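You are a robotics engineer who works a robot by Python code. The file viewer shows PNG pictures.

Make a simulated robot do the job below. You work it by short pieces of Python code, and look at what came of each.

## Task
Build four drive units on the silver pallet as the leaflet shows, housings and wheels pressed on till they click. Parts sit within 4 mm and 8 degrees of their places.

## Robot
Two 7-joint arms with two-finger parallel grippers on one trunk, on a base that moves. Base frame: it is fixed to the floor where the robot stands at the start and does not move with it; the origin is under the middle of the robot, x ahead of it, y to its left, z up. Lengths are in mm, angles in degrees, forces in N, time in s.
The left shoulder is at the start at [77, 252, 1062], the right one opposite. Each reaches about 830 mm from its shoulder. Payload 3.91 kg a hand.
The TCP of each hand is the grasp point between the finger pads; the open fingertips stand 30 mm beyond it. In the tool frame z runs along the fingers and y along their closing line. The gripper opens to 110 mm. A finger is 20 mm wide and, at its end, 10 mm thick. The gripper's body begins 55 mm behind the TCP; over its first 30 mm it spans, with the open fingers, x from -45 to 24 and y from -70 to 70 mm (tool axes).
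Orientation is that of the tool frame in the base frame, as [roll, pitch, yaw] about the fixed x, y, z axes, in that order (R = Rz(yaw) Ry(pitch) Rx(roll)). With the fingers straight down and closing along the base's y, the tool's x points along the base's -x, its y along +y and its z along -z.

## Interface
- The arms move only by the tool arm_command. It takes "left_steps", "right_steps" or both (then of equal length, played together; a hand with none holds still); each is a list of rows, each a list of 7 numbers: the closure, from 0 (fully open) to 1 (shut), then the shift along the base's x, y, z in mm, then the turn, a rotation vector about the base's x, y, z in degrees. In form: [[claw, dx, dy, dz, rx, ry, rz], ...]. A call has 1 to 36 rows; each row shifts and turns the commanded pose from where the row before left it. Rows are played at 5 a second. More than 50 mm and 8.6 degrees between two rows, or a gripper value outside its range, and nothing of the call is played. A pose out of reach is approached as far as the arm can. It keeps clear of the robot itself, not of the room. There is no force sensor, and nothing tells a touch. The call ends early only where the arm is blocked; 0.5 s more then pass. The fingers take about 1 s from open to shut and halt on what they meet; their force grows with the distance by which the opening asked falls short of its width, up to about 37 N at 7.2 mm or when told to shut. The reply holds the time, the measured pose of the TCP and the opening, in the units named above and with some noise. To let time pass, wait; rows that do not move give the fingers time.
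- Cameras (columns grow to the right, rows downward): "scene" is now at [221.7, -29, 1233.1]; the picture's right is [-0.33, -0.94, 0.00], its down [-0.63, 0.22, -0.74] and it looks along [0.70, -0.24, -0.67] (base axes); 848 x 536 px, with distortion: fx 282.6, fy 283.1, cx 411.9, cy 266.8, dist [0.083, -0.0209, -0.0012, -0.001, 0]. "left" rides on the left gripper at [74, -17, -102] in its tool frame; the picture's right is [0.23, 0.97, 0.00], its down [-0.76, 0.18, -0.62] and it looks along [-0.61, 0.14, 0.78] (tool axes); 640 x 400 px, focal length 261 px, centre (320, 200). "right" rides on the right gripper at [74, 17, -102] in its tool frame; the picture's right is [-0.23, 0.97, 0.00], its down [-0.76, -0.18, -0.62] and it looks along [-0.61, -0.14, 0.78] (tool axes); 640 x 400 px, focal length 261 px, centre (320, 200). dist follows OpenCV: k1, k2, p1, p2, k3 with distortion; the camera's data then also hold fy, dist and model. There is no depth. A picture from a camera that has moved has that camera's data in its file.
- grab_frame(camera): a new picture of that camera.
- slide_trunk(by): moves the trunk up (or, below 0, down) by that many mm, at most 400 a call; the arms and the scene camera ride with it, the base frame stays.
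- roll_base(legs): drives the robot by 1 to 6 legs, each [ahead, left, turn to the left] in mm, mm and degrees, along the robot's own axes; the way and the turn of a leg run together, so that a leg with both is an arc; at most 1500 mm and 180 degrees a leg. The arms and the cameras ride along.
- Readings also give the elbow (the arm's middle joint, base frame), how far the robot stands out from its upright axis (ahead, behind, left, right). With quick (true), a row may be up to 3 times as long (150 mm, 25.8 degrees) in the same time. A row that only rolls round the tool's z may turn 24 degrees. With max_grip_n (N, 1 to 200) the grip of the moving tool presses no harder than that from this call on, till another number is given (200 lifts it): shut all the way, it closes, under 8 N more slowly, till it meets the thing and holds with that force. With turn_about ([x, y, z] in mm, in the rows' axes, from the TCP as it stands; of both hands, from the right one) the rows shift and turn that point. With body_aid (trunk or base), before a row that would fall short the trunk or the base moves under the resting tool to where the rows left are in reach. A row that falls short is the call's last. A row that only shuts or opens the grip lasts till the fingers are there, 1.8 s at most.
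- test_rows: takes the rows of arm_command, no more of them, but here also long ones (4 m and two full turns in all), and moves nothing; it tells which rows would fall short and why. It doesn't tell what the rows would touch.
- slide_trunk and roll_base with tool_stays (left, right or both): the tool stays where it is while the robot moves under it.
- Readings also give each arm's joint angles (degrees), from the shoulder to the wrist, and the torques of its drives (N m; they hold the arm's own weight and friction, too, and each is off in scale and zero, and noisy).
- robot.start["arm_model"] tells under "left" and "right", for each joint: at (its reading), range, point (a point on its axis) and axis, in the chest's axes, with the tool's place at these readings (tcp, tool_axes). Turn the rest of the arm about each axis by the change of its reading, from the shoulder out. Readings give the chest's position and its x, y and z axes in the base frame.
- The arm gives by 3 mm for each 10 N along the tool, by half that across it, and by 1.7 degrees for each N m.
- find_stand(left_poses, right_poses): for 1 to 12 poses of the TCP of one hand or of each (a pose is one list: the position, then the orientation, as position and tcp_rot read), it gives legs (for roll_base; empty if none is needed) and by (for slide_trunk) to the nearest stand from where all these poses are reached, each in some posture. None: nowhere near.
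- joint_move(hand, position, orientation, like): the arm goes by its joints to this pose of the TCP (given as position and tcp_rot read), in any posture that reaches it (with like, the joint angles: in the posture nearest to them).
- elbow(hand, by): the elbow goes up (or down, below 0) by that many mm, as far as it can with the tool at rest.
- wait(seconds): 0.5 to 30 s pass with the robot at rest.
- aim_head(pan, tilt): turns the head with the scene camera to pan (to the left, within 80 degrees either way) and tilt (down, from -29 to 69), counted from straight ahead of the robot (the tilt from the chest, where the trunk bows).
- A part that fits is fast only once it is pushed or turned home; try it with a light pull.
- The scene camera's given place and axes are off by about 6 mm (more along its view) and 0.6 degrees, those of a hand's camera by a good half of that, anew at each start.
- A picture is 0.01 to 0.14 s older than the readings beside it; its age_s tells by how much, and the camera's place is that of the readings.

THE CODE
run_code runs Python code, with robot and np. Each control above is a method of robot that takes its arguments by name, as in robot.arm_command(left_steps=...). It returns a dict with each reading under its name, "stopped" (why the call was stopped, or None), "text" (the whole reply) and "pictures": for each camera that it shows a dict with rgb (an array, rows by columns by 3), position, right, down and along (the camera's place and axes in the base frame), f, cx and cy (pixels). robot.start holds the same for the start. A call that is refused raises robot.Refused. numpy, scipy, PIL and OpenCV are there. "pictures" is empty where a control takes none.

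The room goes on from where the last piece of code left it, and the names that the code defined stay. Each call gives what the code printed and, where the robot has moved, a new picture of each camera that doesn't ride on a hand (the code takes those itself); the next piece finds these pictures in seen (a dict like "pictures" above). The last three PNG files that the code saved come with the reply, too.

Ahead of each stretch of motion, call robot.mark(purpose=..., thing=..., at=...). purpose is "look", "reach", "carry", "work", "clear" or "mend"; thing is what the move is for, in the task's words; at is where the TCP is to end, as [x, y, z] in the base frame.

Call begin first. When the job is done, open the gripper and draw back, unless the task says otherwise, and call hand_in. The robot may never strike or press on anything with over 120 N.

Request:
begin()

```text
The code runs in /workdir/runs/start0.
time_s: 0.0
left_position: [430.9, -27.8, 1056.2]
left_tcp_rot: [180.0, 0.0, -179.9]
left_grip_width: 110.2
left_joint angles: [134.2, 6.5, -72.0, 92.3, -76.7, 108.5, -90.0]
left_joint torques: [18.56, 2.85, 6.92, -2.22, 0.09, -0.22, 0.06]
left_elbow: [402.9, 260.2, 1140.9]
right_position: [280.3, -408.7, 1084.9]
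right_tcp_rot: [179.9, 0.0, -180.0]
right_grip_width: 109.9
right_joint angles: [66.2, 122.3, -6.1, 128.3, 130.5, -95.9, 28.8]
right_joint torques: [2.37, 8.89, 5.68, -4.56, 0.06, 0.11, 0.08]
right_elbow: [4.4, -529.7, 1223.4]
trunk travel left (down, up): [-325.0, 189.0]
robot x, y, heading: [-0.9, 0.8, 0.0]
stands out: [489.0, 311.0, 324.0, 616.0]
chest position: [59.8, 1.2, 1073.9]
chest axes: [[0.8457, 0.0, -0.5337], [0.0, 1.0, 0.0], [0.5337, 0.0, 0.8457]]
head pan, tilt: [-19.2, 42.1]
at 0 s; pictures: scene
```

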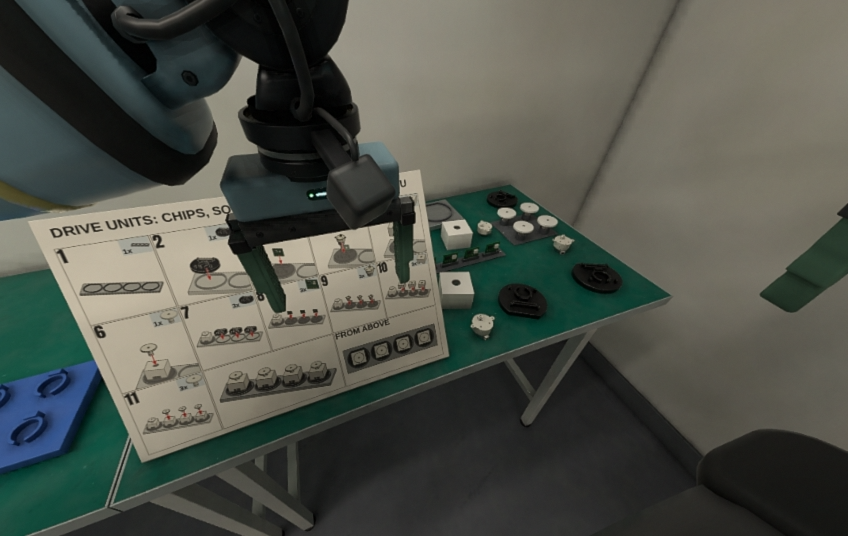

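```python
from PIL import Image
import cv2
print({k:(v if k not in('pictures',) else list(v)) for k,v in robot.start.items()})
for c in ['scene','left','right']:
    r=robot.grab_frame(camera=c)
    p=r['pictures'][c]
    print({k:v for k,v in p.items() if k!='rgb'})
    im=Image.fromarray(p['rgb']); im=im.resize((im.width*2,im.height*2),Image.LANCZOS); im.save(c+'.png')
print(r['text'])
```

```text
{'stopped': None, 'text': 'time_s: 0.0\nleft_position: [430.9, -27.8, 1056.2]\nleft_tcp_rot: [180.0, 0.0, -179.9]\nleft_grip_width: 110.2\nleft_joint angles: [134.2, 6.5, -72.0, 92.3, -76.7, 108.5, -90.0]\nleft_joint torques: [18.56, 2.85, 6.92, -2.22, 0.09, -0.22, 0.06]\nleft_elbow: [402.9, 260.2, 1140.9]\nright_position: [280.3, -408.7, 1084.9]\nright_tcp_rot: [179.9, 0.0, -180.0]\nright_grip_width: 109.9\nright_joint angles: [66.2, 122.3, -6.1, 128.3, 130.5, -95.9, 28.8]\nright_joint torques: [2.37, 8.89, 5.68, -4.56, 0.06, 0.11, 0.08]\nright_elbow: [4.4, -529.7, 1223.4]\ntrunk travel left (down, up): [-325.0, 189.0]\nrobot x, y, heading: [-0.9, 0.8, 0.0]\nstands out: [489.0, 311.0, 324.0, 616.0]\nchest position: [59.8, 1.2, 1073.9]\nchest axes: [[0.8457, 0.0, -0.5337], [0.0, 1.0, 0.0], [0.5337, 0.0, 0.8457]]\nhead pan, tilt: [-19.2, 42.1]', 'time_s': 0.0, 'left_position': [430.9, -27.8, 1056.2], 'left_tcp_rot': [180.0, 0.0, -179.9], 'left_grip_width': 110.2, 'left_joint angles': [134.2, 6.5, -72.0, 92.3, -76.7, 108.5, -90.0], 'left_joint torques': [18.56, 2.85, 6.92, -2.22, 0.09, -0.22, 0.06], 'left_elbow': [402.9, 260.2, 1140.9], 'right_position': [280.3, -408.7, 1084.9], 'right_tcp_rot': [179.9, 0.0, -180.0], 'right_grip_width': 109.9, 'right_joint angles': [66.2, 122.3, -6.1, 128.3, 130.5, -95.9, 28.8], 'right_joint torques': [2.37, 8.89, 5.68, -4.56, 0.06, 0.11, 0.08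], 'right_elbow': [4.4, -529.7, 1223.4], 'trunk travel left (down, up)': [-325.0, 189.0], 'robot x, y, heading': [-0.9, 0.8, 0.0], 'stands out': [489.0, 311.0, 324.0, 616.0], 'chest position': [59.8, 1.2, 1073.9], 'chest axes': [[0.8457, 0.0, -0.5337], [0.0, 1.0, 0.0], [0.5337, 0.0, 0.8457]], 'head pan, tilt': [-19.2, 42.1], 'pictures': ['scene', 'right', 'left'], 'arm_model': {'left': {'at': [134.22, 6.46, -71.96, 92.27, -76.69, 108.46, -90.04], 'range': [[-66.0, 170.0], [-23.0, 147.0], [-147.0, 147.0], [2.0, 144.0], [-164.0, 164.0], [-115.0, 115.0], [-172.0, 172.0]], 'point': [[20.0, 182.0, 0.0], [20.0, 252.0, 0.0], [91.1, 263.2, 69.2], [252.8, 261.1, 239.5], [257.5, 170.1, 287.1], [222.6, -28.1, 343.2], [251.9, -28.1, 296.7]], 'axis': [[0.0, -1.0, 0.0], [-0.6974, 0.0, 0.7167], [-0.7121, -0.1125, -0.693], [0.6881, -0.3077, -0.6572], [0.1675, 0.9485, -0.2689], [0.8455, 0.0021, 0.534], [-0.534, 0.0001, 0.8455]], 'slides': [False, False, False, False, False, False, False], 'tcp': [324.0, -28.1, 182.6], 'tool_axes': [[-0.8455, -0.0014, -0.534], [-0.0012, 1.0, -0.0008], [0.534, -0.0001, -0.8455]]}, 'right': {'at': [66.16, 122.25, -6.07, 128.28, 130.45, -95.9, 28.84], 'range': [[-66.0, 170.0], [-23.0, 147.0], [-147.0, 147.0], [2.0, 144.0], [-164.0, 164.0], [-115.0, 115.0], [-172.0, 172.0]], 'point': [[20.0, -182.0, 0.0], [20.0, -252.0, 0.0], [-28.7, -336.4, 21.5], [-127.9, -535.1, 98.0], [-63.4, -509.0, 173.5], [79.1, -408.8, 288.9], [108.4, -408.7, 242.3]], 'axis': [[0.0, -1.0, 0.0], [-0.4041, 0.0, -0.9147], [-0.4881, -0.8457, 0.2156], [-0.7265, 0.5306, 0.4365], [0.682, 0.4797, 0.552], [0.4079, -0.876, 0.2573], [0.5336, 0.0, -0.8457]], 'slides': [False, False, False, False, False, False, False], 'tcp': [180.5, -408.7, 128.2], 'tool_axes': [[-0.8457, 0.0001, -0.5336], [0.0,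 1.0, 0.0001], [0.5336, 0.0, -0.8457]]}}}
{'position': array([ 221.7,  -29. , 1233.1]), 'right': array([-0.329 , -0.9443,  0.    ]), 'down': array([-0.6335,  0.2207, -0.7416]), 'along': array([ 0.7003, -0.244 , -0.6708]), 'f': 282.6, 'cx': 411.9, 'cy': 266.8, 'fy': 283.1, 'dist': array([ 0.083 , -0.0209, -0.0012, -0.001 ,  0.    ]), 'model': 'radial', 'age_s': 0.108}
{'position': array([ 356.2,  -46. , 1156.1]), 'right': array([-2.280e-01,  9.736e-01, -3.000e-04]), 'down': array([0.7606, 0.1782, 0.6243]), 'along': array([ 0.6079,  0.1422, -0.7812]), 'f': 260.9, 'cx': 320.0, 'cy': 200.0, 'age_s': 0.105}
{'position': array([ 207.4, -389.4, 1186.3]), 'right': array([0.2272, 0.9738, 0.0015]), 'down': array([ 0.7618, -0.1788,  0.6226]), 'along': array([ 0.6066, -0.1403, -0.7825]), 'f': 260.9, 'cx': 320.0, 'cy': 200.0, 'age_s': 0.095}
taken
at 0 s; pictures: scene.png, left.png, right.png
```

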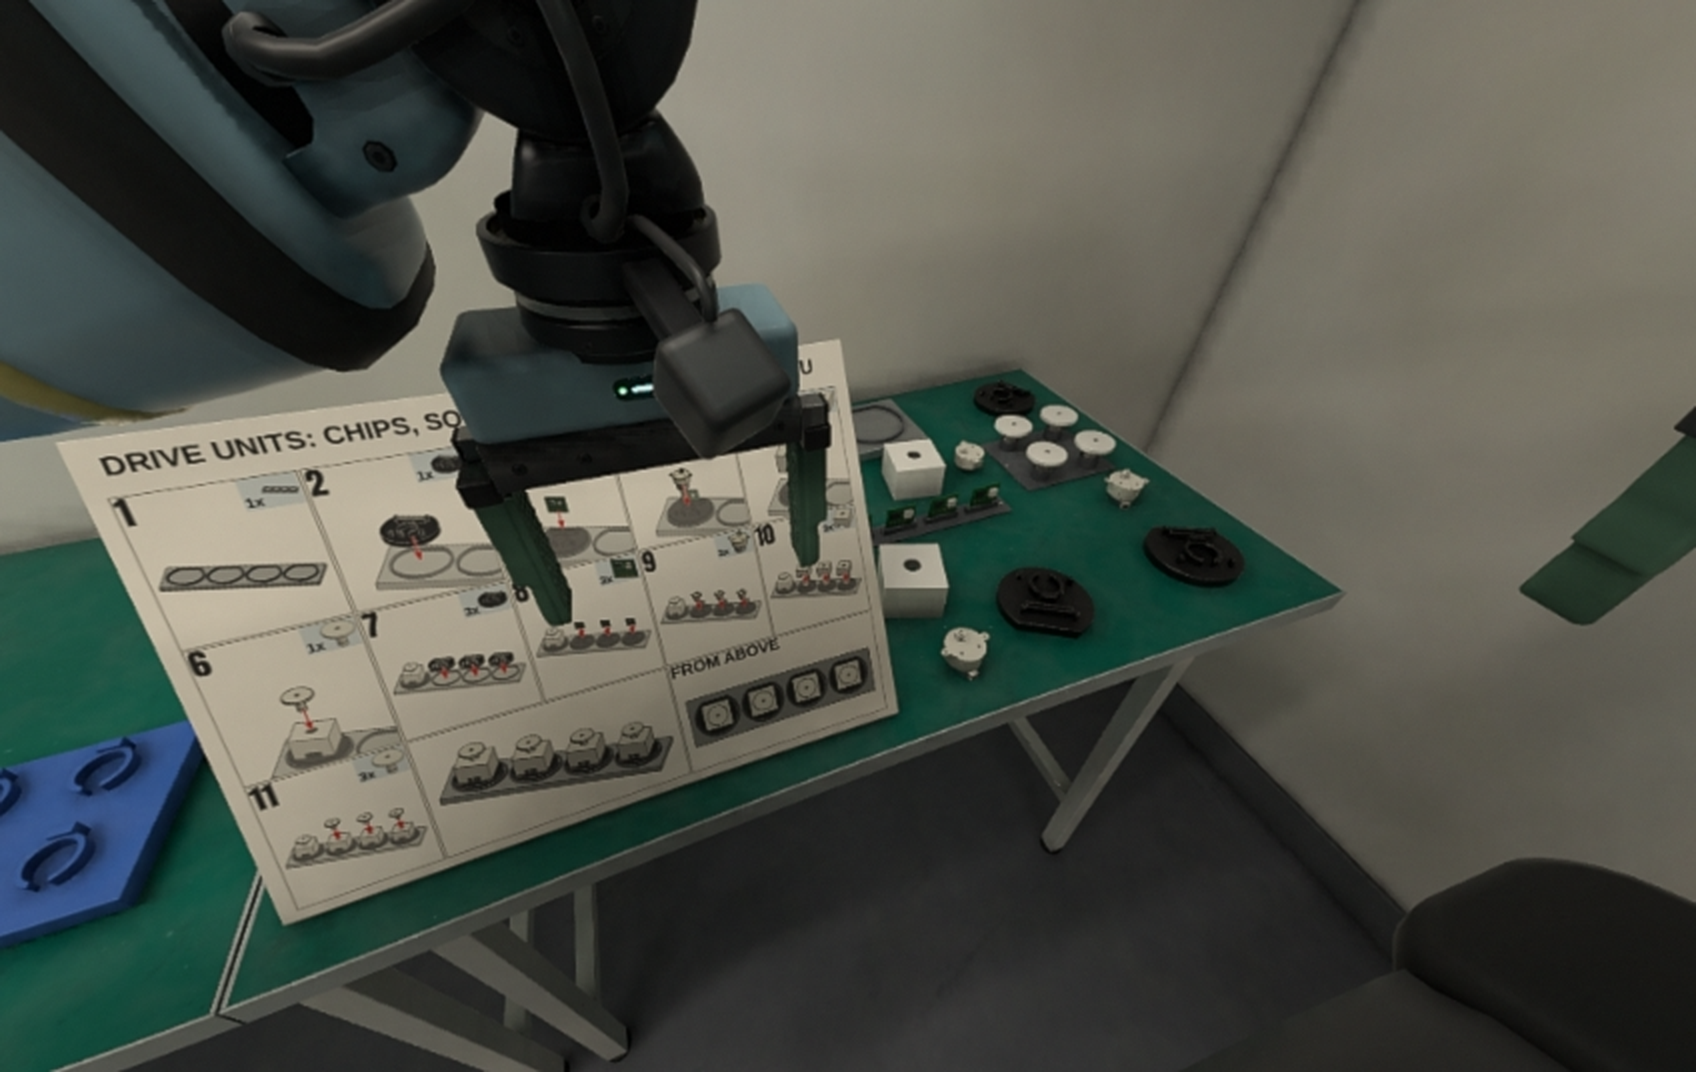

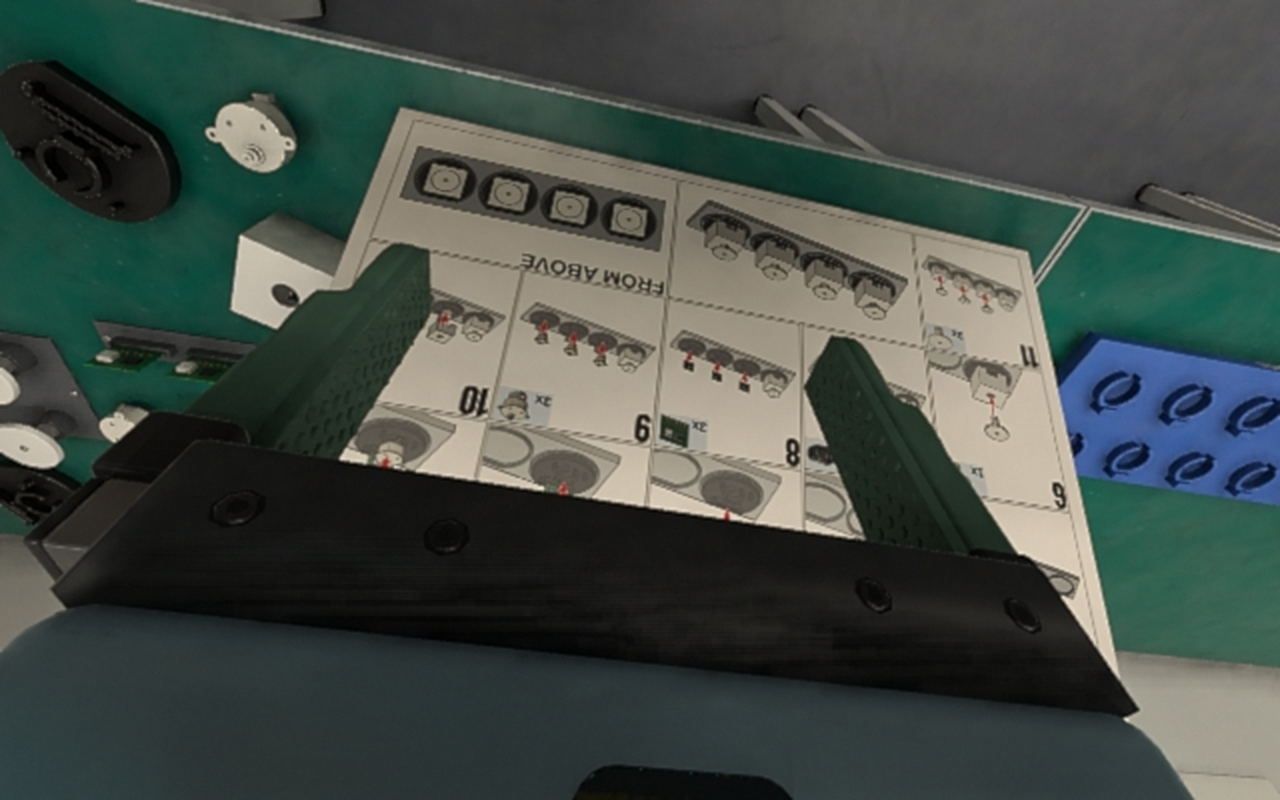

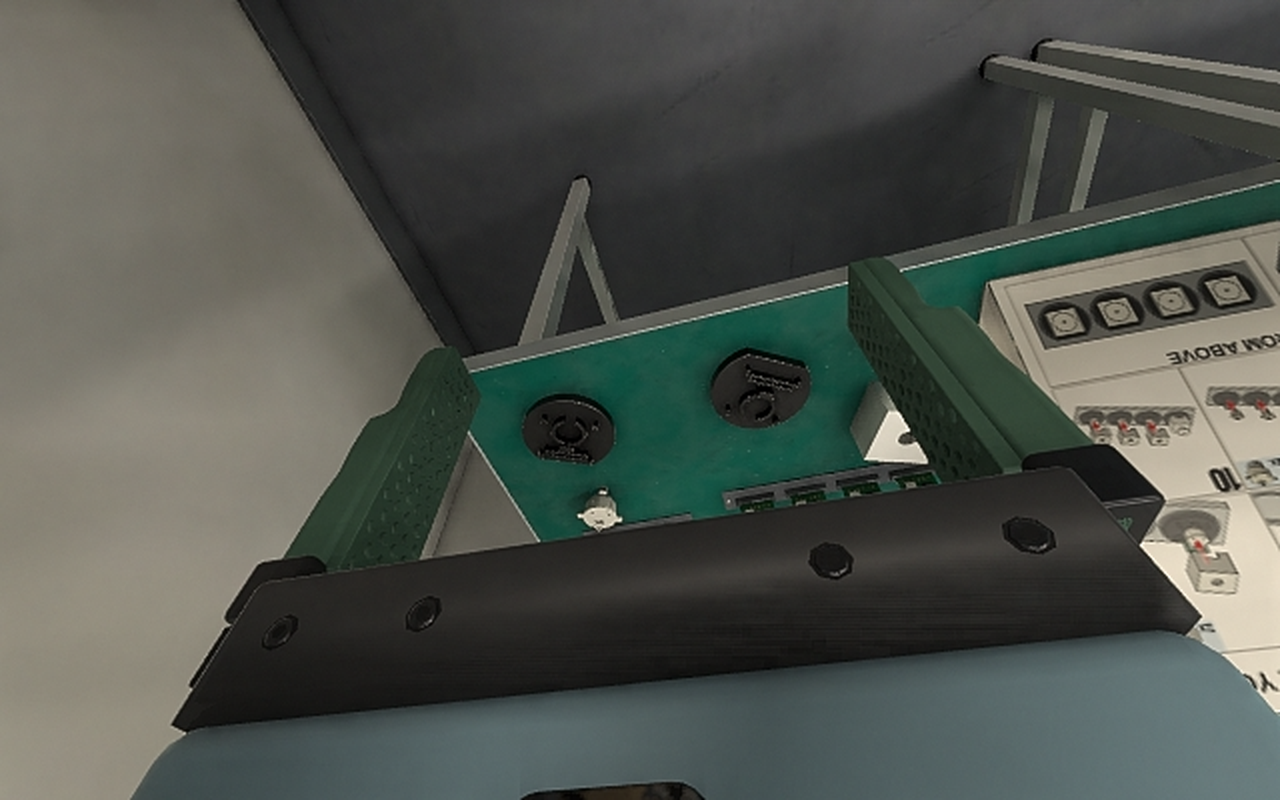

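```python
from scipy.spatial.transform import Rotation as Rot
P0={c:robot.grab_frame(camera=c)['pictures'][c] for c in ['scene','left','right']}
def Kd(p):
    K=np.array([[p['f'],0,p['cx']],[0,p.get('fy',p['f']),p['cy']],[0,0,1.]])
    return K,np.array(p.get('dist',np.zeros(5)),float)
def Rm(p):
    R=np.array([p['right'],p['down'],p['along']],float).T
    u,s,v=np.linalg.svd(R); return u@v
def ray(p,uv):
    K,d=Kd(p)
    n=cv2.undistortPointsIter(np.array(uv,float).reshape(-1,1,2),K,d,None,None,(3,50,1e-9)).reshape(-1,2)
    v=np.c_[n,np.ones(len(n))]@Rm(p).T
    v/=np.linalg.norm(v,axis=1)[:,None]
    return v[0] if np.ndim(uv)==1 else v
def onz(p,uv,z):
    v=np.atleast_2d(ray(p,uv)); o=np.array(p['position'],float)
    X=o+v*((z-o[2])/v[:,2])[:,None]
    return X[0] if np.ndim(uv)==1 else X
def proj(p,X):
    K,d=Kd(p); Xc=(np.atleast_2d(np.array(X,float))-p['position'])@Rm(p)
    uv=cv2.projectPoints(Xc,np.zeros(3),np.zeros(3),K,d)[0].reshape(-1,2)
    return uv[0] if np.ndim(X)==1 else uv
def tri(obs):
    A=np.zeros((3,3));b=np.zeros(3)
    for p,uv in obs:
        v=ray(p,uv);M=np.eye(3)-np.outer(v,v);A+=M;b+=M@p['position']
    X=np.linalg.solve(A,b)
    return X.round(1),[np.round(proj(p,X)-uv,1).tolist() for p,uv in obs]
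s,l,r_=P0['scene'],P0['left'],P0['right']
h=lambda *a:np.array(a)/2-0.25
print('leaflet BR',tri([(s,h(898,712)),(l,h(402,108)),(r_,h(988,281))]))
print('leaflet BL',tri([(s,h(285,924)),(l,h(1028,251))]))
print('table corner',tri([(s,h(1343,593)),(r_,h(450,375))]))
print('housing hole',tri([(s,h(912,565)),(l,h(286,295)),(r_,h(908,437))]))
print('seam',tri([(s,h(220,1012)),(l,h(1088,205))]))
def crop(p,box,k,name):
    im=Image.fromarray(p['rgb']).crop(box); im.resize((int(im.width*k),int(im.height*k)),Image.LANCZOS).save(name)
crop(s,(20,160,460,470),4,'a.png')
crop(s,(410,170,690,350),6,'b.png')
```

```text
leaflet BR (array([ 441. , -168.2,  812.2]), [[-1.0, -2.5], [0.2, -1.9], [-0.4, -1.3]])
leaflet BL (array([432.9, 238.1, 819.7]), [[-0.9, -0.4], [-0.5, -0.6]])
table corner (array([ 415.6, -601. ,  829.5]), [[-0.9, -2.4], [-0.2, -2.7]])
housing hole (array([ 558. , -232.8,  850.7]), [[-1.1, -2.1], [-0.3, -2.2], [-0.4, -0.9]])
seam (array([398.9, 259.9, 814.4]), [[-0.3, -0.1], [-0.2, -0.2]])
at 0 s; pictures: a.png, b.png
```

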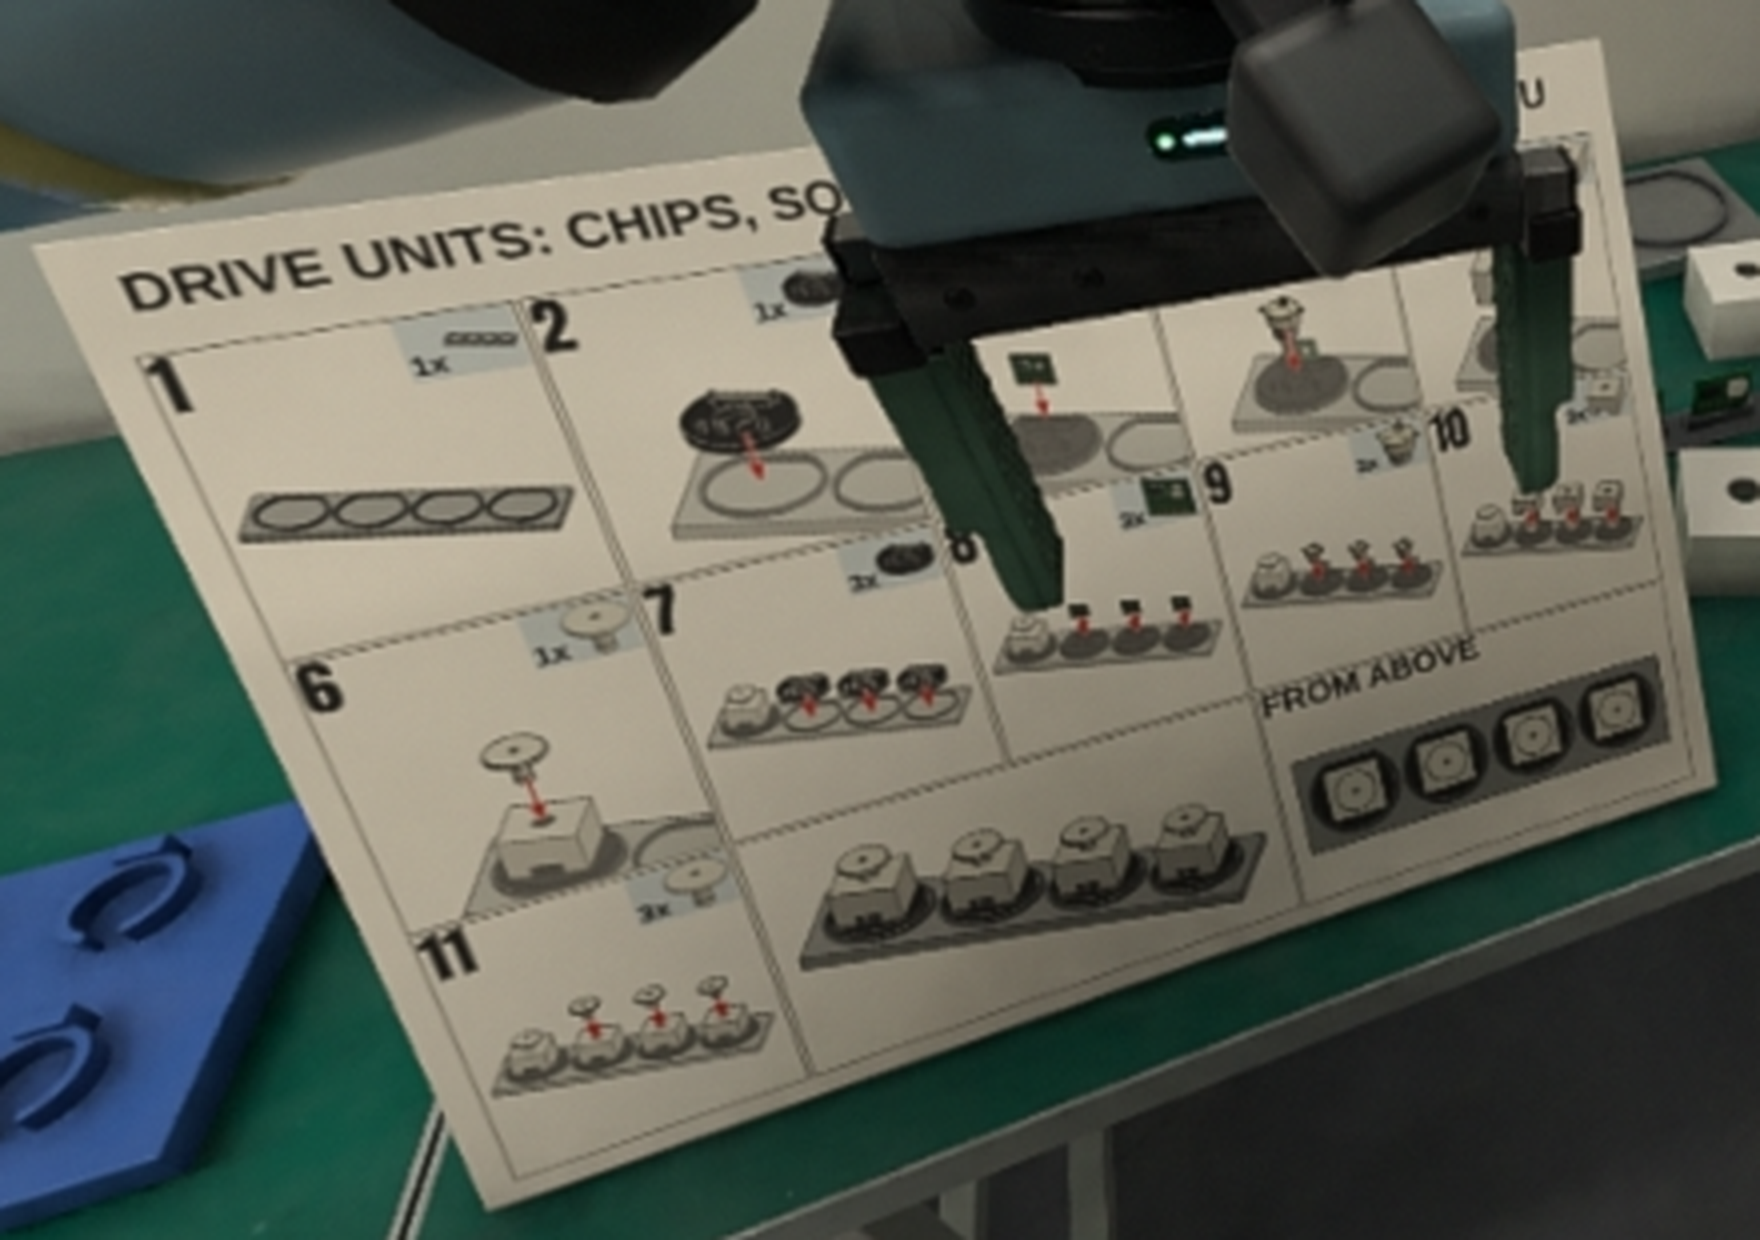

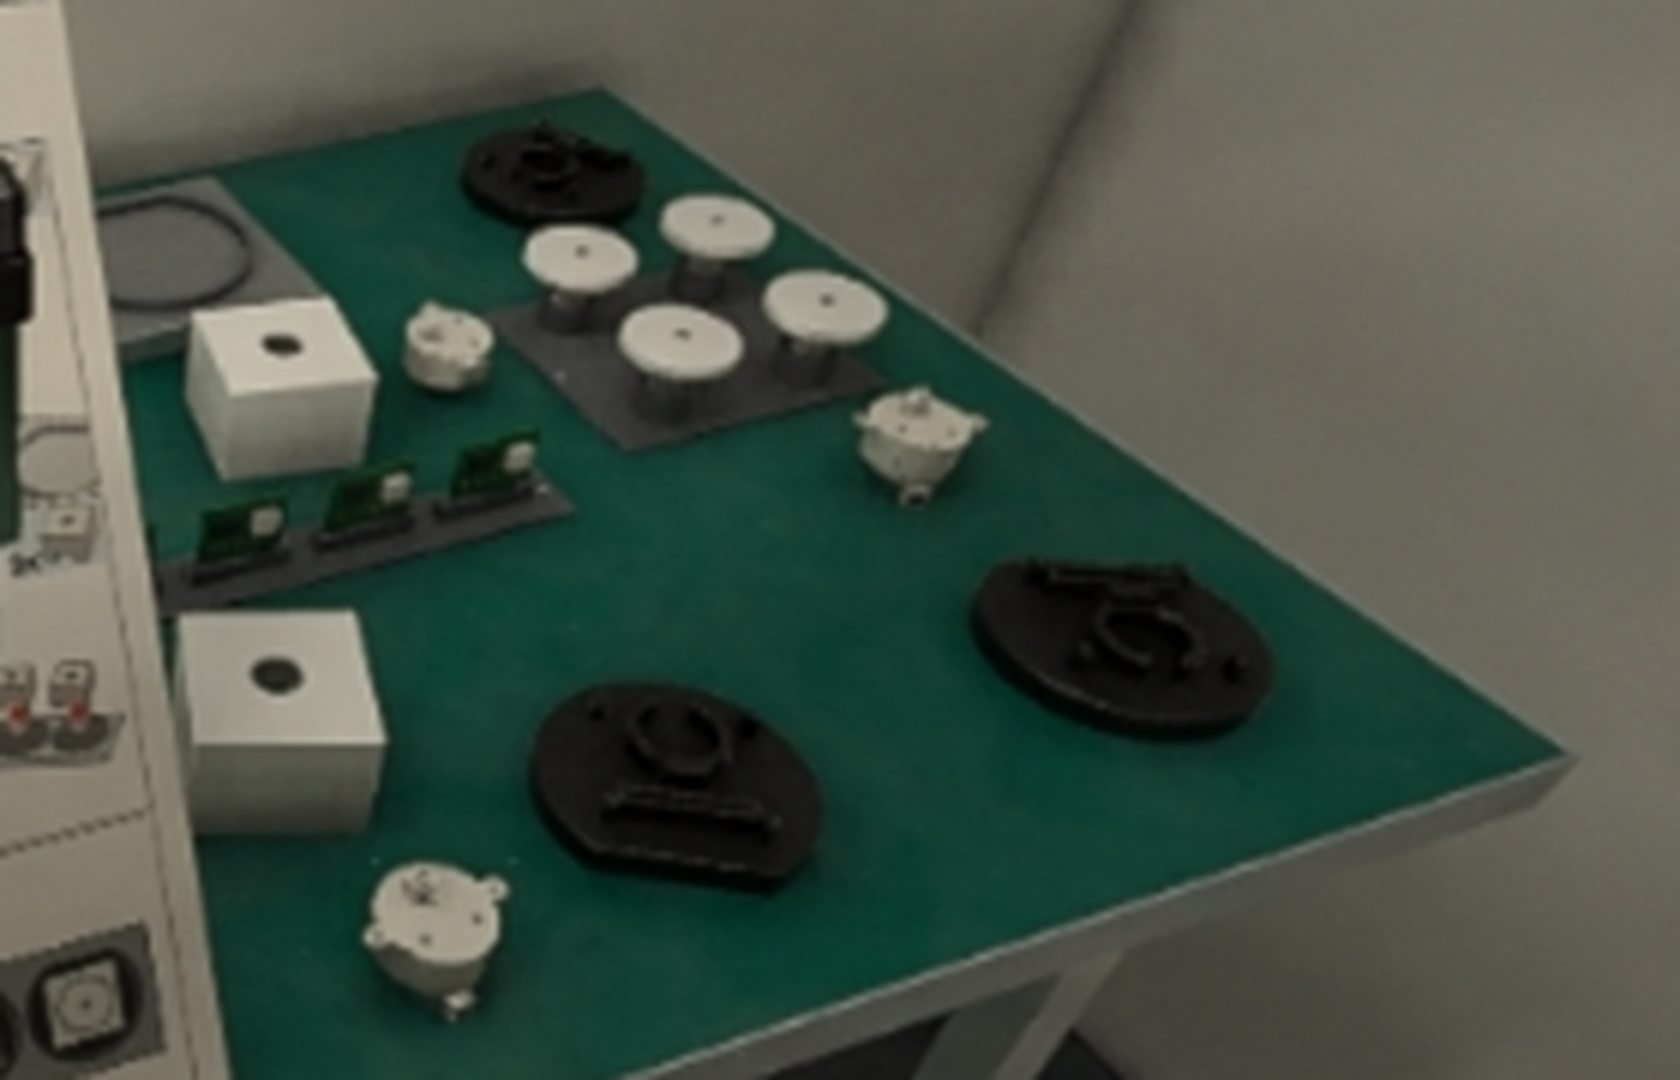

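```python
from scipy.optimize import least_squares
for n,uv in dict(w1=(1180,700),w2=(1395,950),leg=(1052,848)).items(): print(n,onz(s,h(*uv),0).round())
for n,uv in dict(far=(1022,370),near=(1343,593),pal1=(892,400),pal2=(928,436),b1=(1045,605),b2=(1194,556),b3=(1003,400),m1=(965,660),m2=(1125,495),m3=(968,462),wh=(1055,460),rack=(945,520),H1=(912,590),H2=(913,480),farL=(0,555)).items(): print(n,onz(s,h(*uv),815).round())
cs=[h(285,924),h(898,712),h(838,340),h(58,442)]
def f(x):
    a=np.array([x[0],x[1],814]);b=np.array([x[2],x[3],814]);u=(b-a)/np.linalg.norm(b-a);n=np.cross([0,0,1],u)
    up=(np.cos(x[4])*np.array([0,0,1])+np.sin(x[4])*n)*x[5]
    f.c=np.array([a,b,b+up,a+up]);return (proj(s,f.c)-cs).ravel()
o=least_squares(f,[433,238,441,-168,.4,280]);print(o.x,o.fun.round(1),f.c.round())
```

```text
w1 [  668. -1089.     0.]
w2 [  174. -1057.     0.]
leg [ 487. -599.    0.]
far [ 920. -604.  815.]
near [ 418. -617.  815.]
pal1 [ 904. -373.  815.]
pal2 [ 799. -379.  815.]
b1 [ 493. -348.  815.]
b2 [ 501. -529.  815.]
b3 [ 848. -526.  815.]
m1 [ 462. -244.  815.]
m2 [ 606. -535.  815.]
m3 [ 727. -399.  815.]
wh [ 694. -504.  815.]
rack [ 636. -318.  815.]
H1 [ 552. -236.  815.]
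H2 [ 716. -317.  815.]
farL [893. 590. 815.]
[ 434.65493605  240.60363775  436.21159222 -166.4490228     0.52927652
  291.68823108] [-0.   0.3 -0.6 -0.2  0.4  0.   0.1 -0.1] [[ 435.  241.  814.]
 [ 436. -166.  814.]
 [ 583. -166. 1066.]
 [ 582.  241. 1066.]]
at 0 s; pictures: none, as the robot has not moved
```

```python
ST={}
def upd(r):
    for k,v in r.items():
        if k not in('pictures','text'): ST[k]=v
    return r
upd(robot.start)
def pose(hand): return np.array(ST[hand+'_position'],float),Rot.from_euler('xyz',ST[hand+'_tcp_rot'],degrees=True)
RD=Rot.from_euler('xyz',[180,0,180],degrees=True)
def ori(yaw=0,tilt=0,roll=0):
    # fingers down; tilt>0 leans the fingertips away from the camera side; yaw about vertical
    return Rot.from_euler('z',yaw,degrees=True)*Rot.from_euler('y',-tilt,degrees=True)*Rot.from_euler('x',roll,degrees=True)*RD
def seg(p0,R0,p1,R1,c0,c1,step=45,rstep=8.0,n=None):
    d=np.array(p1,float)-p0; rv=(R1*R0.inv()).as_rotvec(degrees=True)
    n=n or max(1,int(np.ceil(max(np.linalg.norm(d)/step,np.linalg.norm(rv)/rstep))))
    return [[float(c0+(c1-c0)*(i+1)/n),*(d/n).tolist(),*(rv/n).tolist()] for i in range(n)]
p,R=pose('left')
rows=seg(p,R,[300,330,1120],ori(0,0),0,0)
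print(robot.test_rows(left_steps=rows)['text'])
```

```text
left hand would fall short: row 9 (row 9: joint 1, 6 at its end (1 is at the shoulder); short by 4.0 mm and 0.0 degrees; another posture of the arm reaches the last pose; with body_aid the robot looks for a place from which the rows are in reach)
at 0 s; pictures: scene
```

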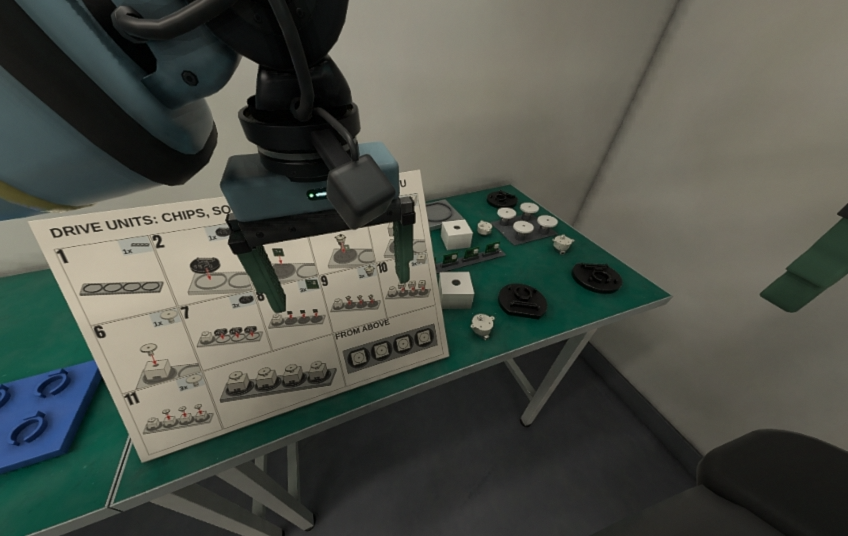

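```python
CAM={'left':(np.array([74,-17,-102.]),),'right':(np.array([74,17,-102.]),)}
for hd in CAM:
    p,R=pose(hd); pc=P0[hd]
    CAM[hd]=(R.inv().apply(pc['position']-p), R.inv().as_matrix()@Rm(pc))
    print(hd,CAM[hd][0].round(1),CAM[hd][1].T.round(3))
def vcam(hd,p,R):
    M=R.as_matrix()@CAM[hd][1]
    return dict(position=np.array(p)+R.apply(CAM[hd][0]),right=M[:,0],down=M[:,1],along=M[:,2],f=260.9,cx=320.,cy=200.)
LF=f.c.copy()
def lf(u,v): return LF[0]+(LF[1]-LF[0])*u+(LF[3]-LF[0])*v
pts=np.array([lf(.31,.75),lf(.5,.75),lf(.69,.75),lf(.88,.75),lf(.5,.92),lf(.85,.15)])
p,R=pose('left')
for tp,yaw,tilt in [([440,60,1080],-25,35),([440,90,1080],-35,40),([450,40,1070],-20,30),([460,60,1080],-25,30)]:
    c=vcam('left',tp,ori(yaw,tilt))
    print(tp,c['position'].round(),proj(c,pts).round().tolist(),np.linalg.norm(pts-c['position'],axis=1).round())
    rows=seg(p,R,tp,ori(yaw,tilt),0,0)
    rows+=seg(np.array(tp),ori(yaw,tilt),[340,330,1100],ori(0,15),0,0)
    print(robot.test_rows(left_steps=rows)['text'])
```

```text
left [ 74.7 -18.1 -99.9] [[ 0.226  0.974  0.   ]
 [-0.761  0.177 -0.624]
 [-0.608  0.141  0.781]]
right [  72.9   19.5 -101.4] [[-0.227  0.974  0.   ]
 [-0.762 -0.178 -0.623]
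 [-0.607 -0.142  0.782]]
[440, 60, 1080] [ 325.   94. 1119.] [[421.0, 155.0], [335.0, 155.0], [263.0, 155.0], [202.0, 155.0], [335.0, 205.0], [193.0, -27.0]] [250. 256. 283. 327. 263. 359.]
every row is in reach
[440, 90, 1080] [ 330.  145. 1108.] [[411.0, 142.0], [329.0, 147.0], [266.0, 150.0], [216.0, 153.0], [333.0, 195.0], [193.0, -15.0]] [242. 263. 303. 356. 271. 381.]
every row is in reach
[450, 40, 1070] [ 336.   62. 1119.] [[432.0, 172.0], [342.0, 170.0], [263.0, 168.0], [191.0, 166.0], [340.0, 223.0], [194.0, -24.0]] [245. 241. 261. 300. 247. 338.]
every row is in reach
[460, 60, 1080] [ 348.   92. 1129.] [[419.0, 153.0], [329.0, 156.0], [252.0, 158.0], [187.0, 160.0], [330.0, 210.0], [182.0, -23.0]] [235. 241. 269. 315. 244. 358.]
every row is in reach
at 0 s; pictures: scene
```

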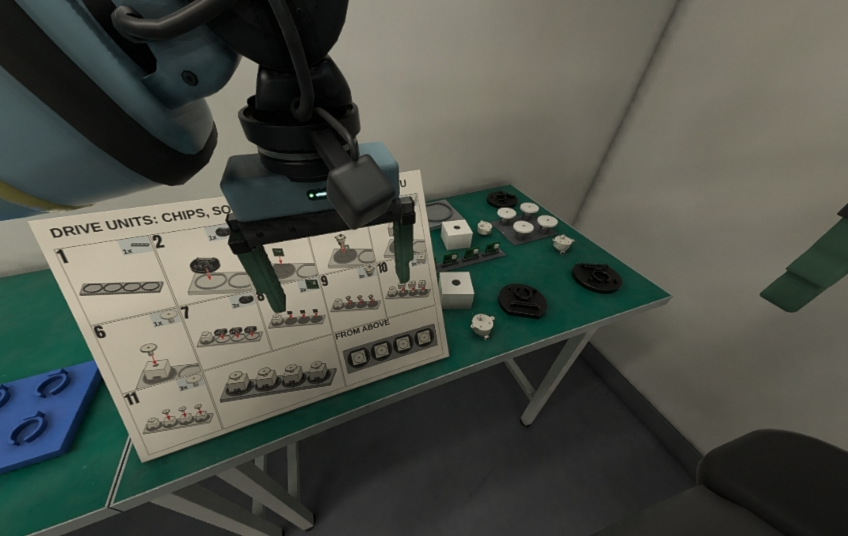

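```python
def grab(c,n=1):
    ps=[robot.grab_frame(camera=c)['pictures'][c] for i in range(n)]
    p=dict(ps[-1]); p['rgb']=np.clip(np.mean([q['rgb'].astype(float) for q in ps],0)+.5,0,255).astype(np.uint8)
    for k in['position','right','down','along']: p[k]=np.mean([q[k] for q in ps],0)
    return p
def show(p,name,k=2,box=None,flip=False,gamma=1):
    a=p['rgb'] if isinstance(p,dict) else p
    if gamma!=1: a=(255*(a/255.)**gamma).astype(np.uint8)
    im=Image.fromarray(a)
    if box: im=im.crop(box)
    im=im.resize((int(im.width*k),int(im.height*k)),Image.BICUBIC)
    if flip: im=im.rotate(180)
    im.save(name)
def rect(p,O,U,V,W,H,k,gamma=1):
    # plane picture: origin O top-left, U to the right, V downward (unit vectors), W x H mm, k px/mm
    xs,ys=np.meshgrid((np.arange(int(W*k))+.5)/k,(np.arange(int(H*k))+.5)/k)
    X=np.array(O)+xs[...,None]*np.array(U)+ys[...,None]*np.array(V)
    Xc=(X.reshape(-1,3)-p['position'])@Rm(p); K,d=Kd(p)
    x=Xc[:,0]/Xc[:,2];y=Xc[:,1]/Xc[:,2];r2=x*x+y*y;g=1+d[0]*r2+d[1]*r2**2+d[4]*r2**3
    xd=x*g+2*d[2]*x*y+d[3]*(r2+2*x*x);yd=y*g+d[2]*(r2+2*y*y)+2*d[3]*x*y
    u=(K[0,0]*xd+K[0,2]);v=(K[1,1]*yd+K[1,2]); bad=(Xc[:,2]<=0)|(r2>3.2); u[bad]=-10
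    a=cv2.remap(p['rgb'],u.reshape(xs.shape).astype(np.float32),v.reshape(xs.shape).astype(np.float32),cv2.INTER_CUBIC)
    if gamma!=1: a=(255*(a/255.)**gamma).astype(np.uint8)
    return a
tp=[485,50,1078]
robot.mark(purpose='look',thing='leaflet',at=tp)
p,R=pose('left')
r=upd(robot.arm_command(left_steps=seg(p,R,tp,ori(-22,28),0,0)))
print(r['text'])
L1=grab('left',6)
U=(LF[1]-LF[0])/np.linalg.norm(LF[1]-LF[0]);V=(LF[0]-LF[3])/np.linalg.norm(LF[0]-LF[3])
Image.fromarray(rect(L1,LF[3]+U*60-V*10,U,V,360,230,5)).save('a.png')
show(L1,'b.png',2,flip=True)
```

```text
time_s: 1.5
left_position: [484.4, 50.3, 1076.6]
left_tcp_rot: [179.8, 28.1, 157.8]
left_grip_width: 110.2
left_joint angles: [139.2, 27.1, -75.9, 111.8, -93.1, 92.2, -116.5]
left_joint torques: [17.53, 1.24, 6.74, -3.47, -0.36, -0.37, 0.18]
left_elbow: [373.0, 378.5, 1160.6]
right_position: [280.3, -408.8, 1085.0]
right_tcp_rot: [179.9, 0.0, -180.0]
right_grip_width: 109.9
right_joint angles: [66.2, 122.3, -6.0, 128.2, 130.5, -96.0, 28.8]
right_joint torques: [1.89, 9.13, 5.84, -4.44, 0.05, 0.1, 0.09]
right_elbow: [4.4, -529.7, 1223.4]
left joints allow a turn about the tool's z of: [50.0, -290.0]
trunk travel left (down, up): [-325.0, 189.0]
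robot x, y, heading: [-0.9, 0.8, 0.0]
stands out: [530.0, 312.0, 444.0, 616.0]
chest position: [59.9, 1.2, 1073.4]
chest axes: [[0.8454, 0.0, -0.5341], [0.0, 1.0, 0.0], [0.5341, 0.0, 0.8454]]
head pan, tilt: [-19.2, 42.1]
at 2 s; pictures: scene, a.png, b.png
```

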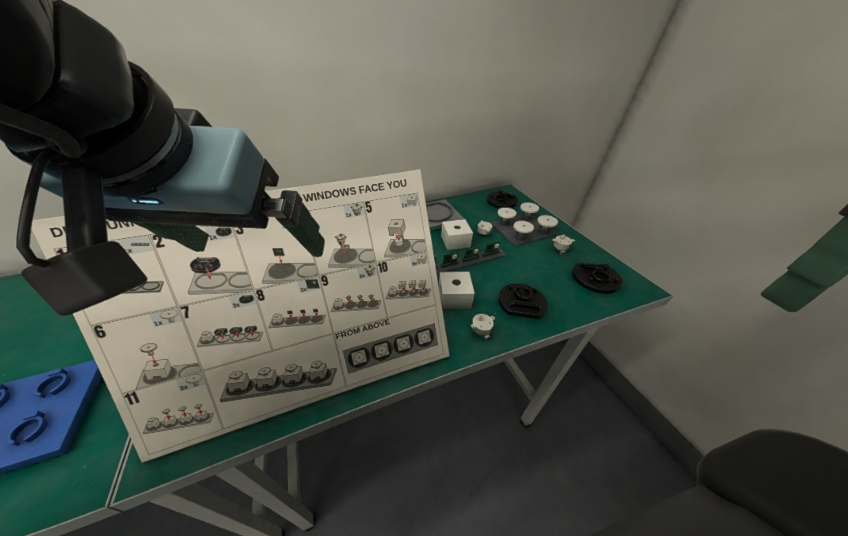

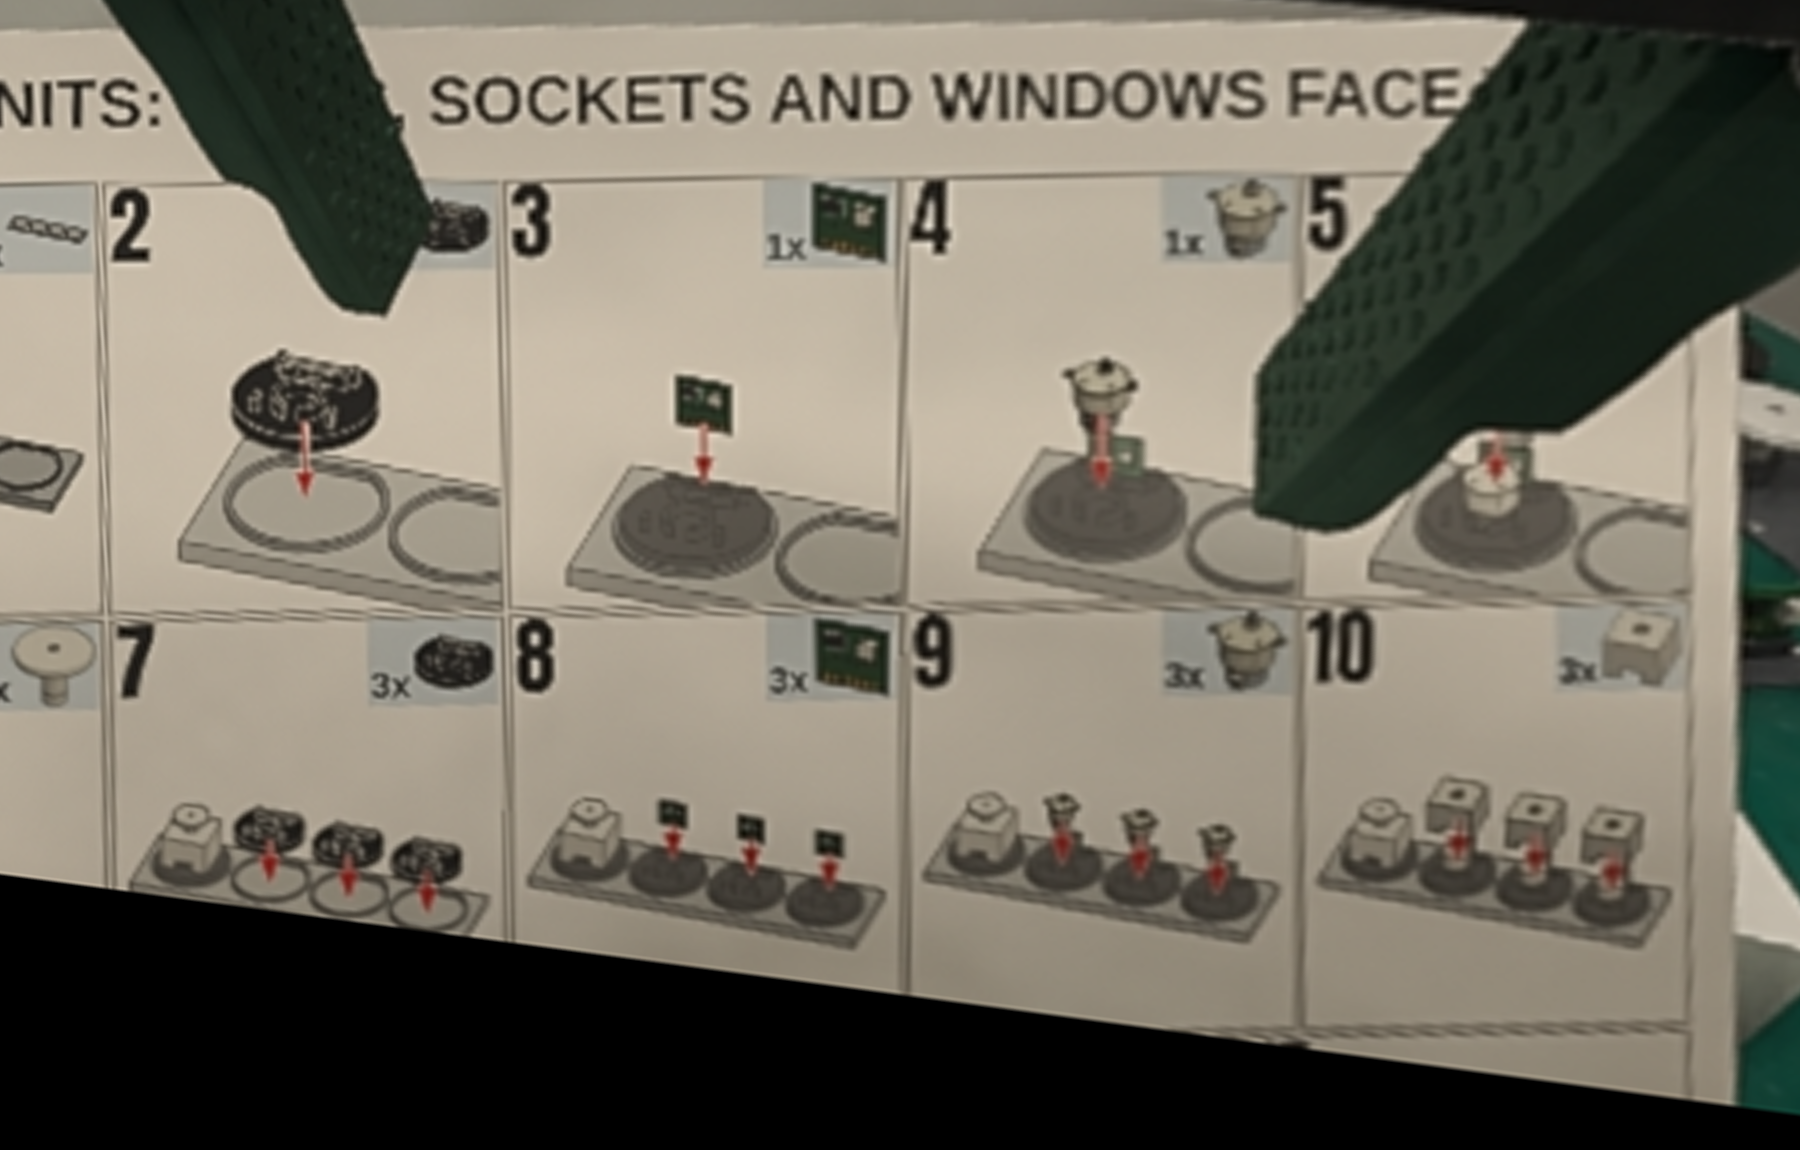

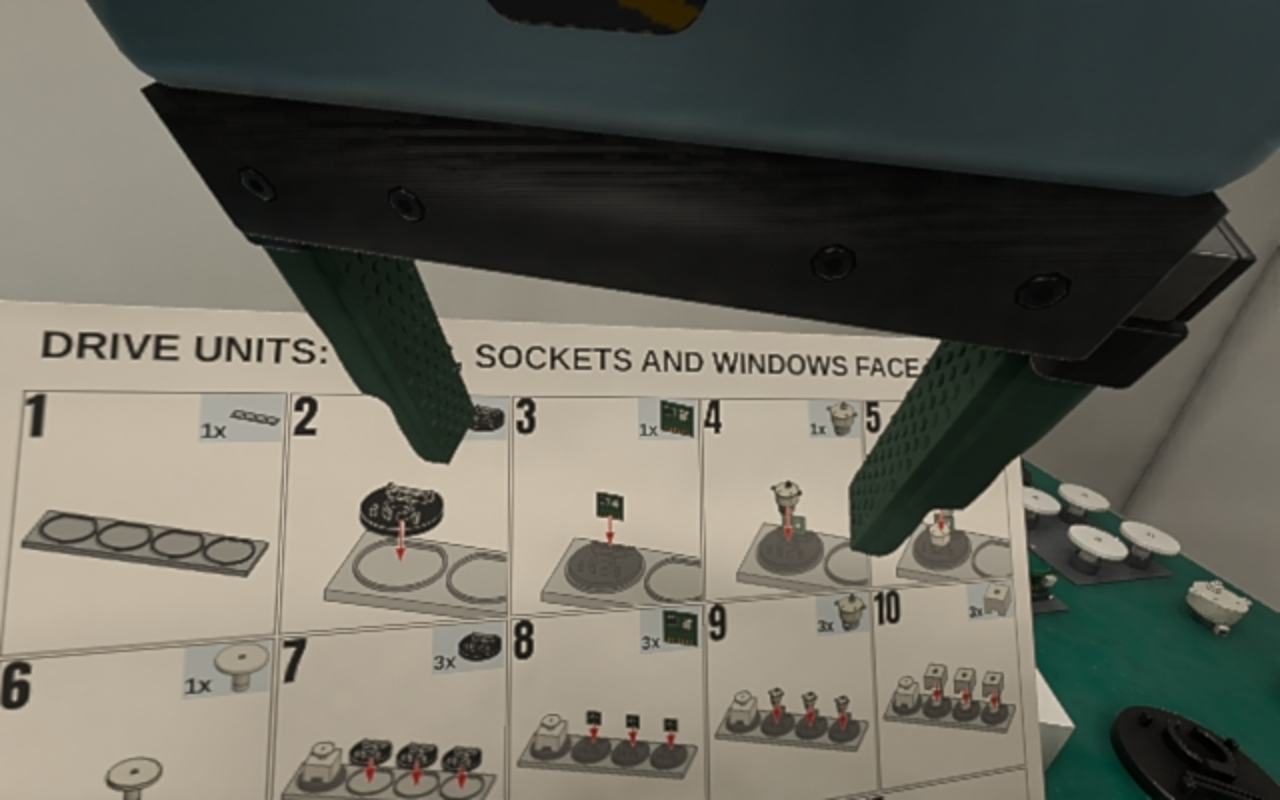

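```python
Image.fromarray(rect(L1,LF[3]+U*90+V*22,U,V,240,95,8,.8)).save('a.png')
tp=[340,330,1100]
robot.mark(purpose='clear',thing='leaflet',at=tp)
p,R=pose('left')
r=upd(robot.arm_command(left_steps=seg(p,R,tp,ori(0,15),0,0)))
print(r['text'])
S1=grab('scene',8)
Image.fromarray(rect(S1,LF[3]-U*5-V*5,U,V,420,305,4)).save('b.png')
```

```text
time_s: 3.6
left_position: [341.6, 331.1, 1099.3]
left_tcp_rot: [-179.6, 14.9, -179.9]
left_grip_width: 110.2
left_joint angles: [144.0, 74.7, -63.2, 131.2, -65.2, 112.9, -117.7]
left_joint torques: [8.91, -3.08, 4.21, -4.35, -0.16, -0.25, 0.07]
left_elbow: [175.8, 565.8, 1115.0]
right_position: [280.3, -408.7, 1085.0]
right_tcp_rot: [179.9, 0.0, -180.0]
right_grip_width: 109.9
right_joint angles: [66.2, 122.3, -5.9, 128.1, 130.6, -96.0, 28.8]
right_joint torques: [1.86, 9.57, 5.94, -4.36, 0.04, 0.1, 0.11]
right_elbow: [2.0, -536.1, 1225.9]
left joints allow a turn about the tool's z of: [50.0, -290.0]
trunk travel left (down, up): [-325.0, 189.0]
robot x, y, heading: [-0.9, 0.8, 0.0]
stands out: [393.0, 312.0, 638.0, 615.0]
chest position: [60.0, 1.4, 1072.6]
chest axes: [[0.8451, -0.0001, -0.5347], [0.0001, 1.0, 0.0], [0.5347, 0.0, 0.8451]]
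head pan, tilt: [-19.2, 42.1]
at 4 s; pictures: scene, a.png, b.png
```

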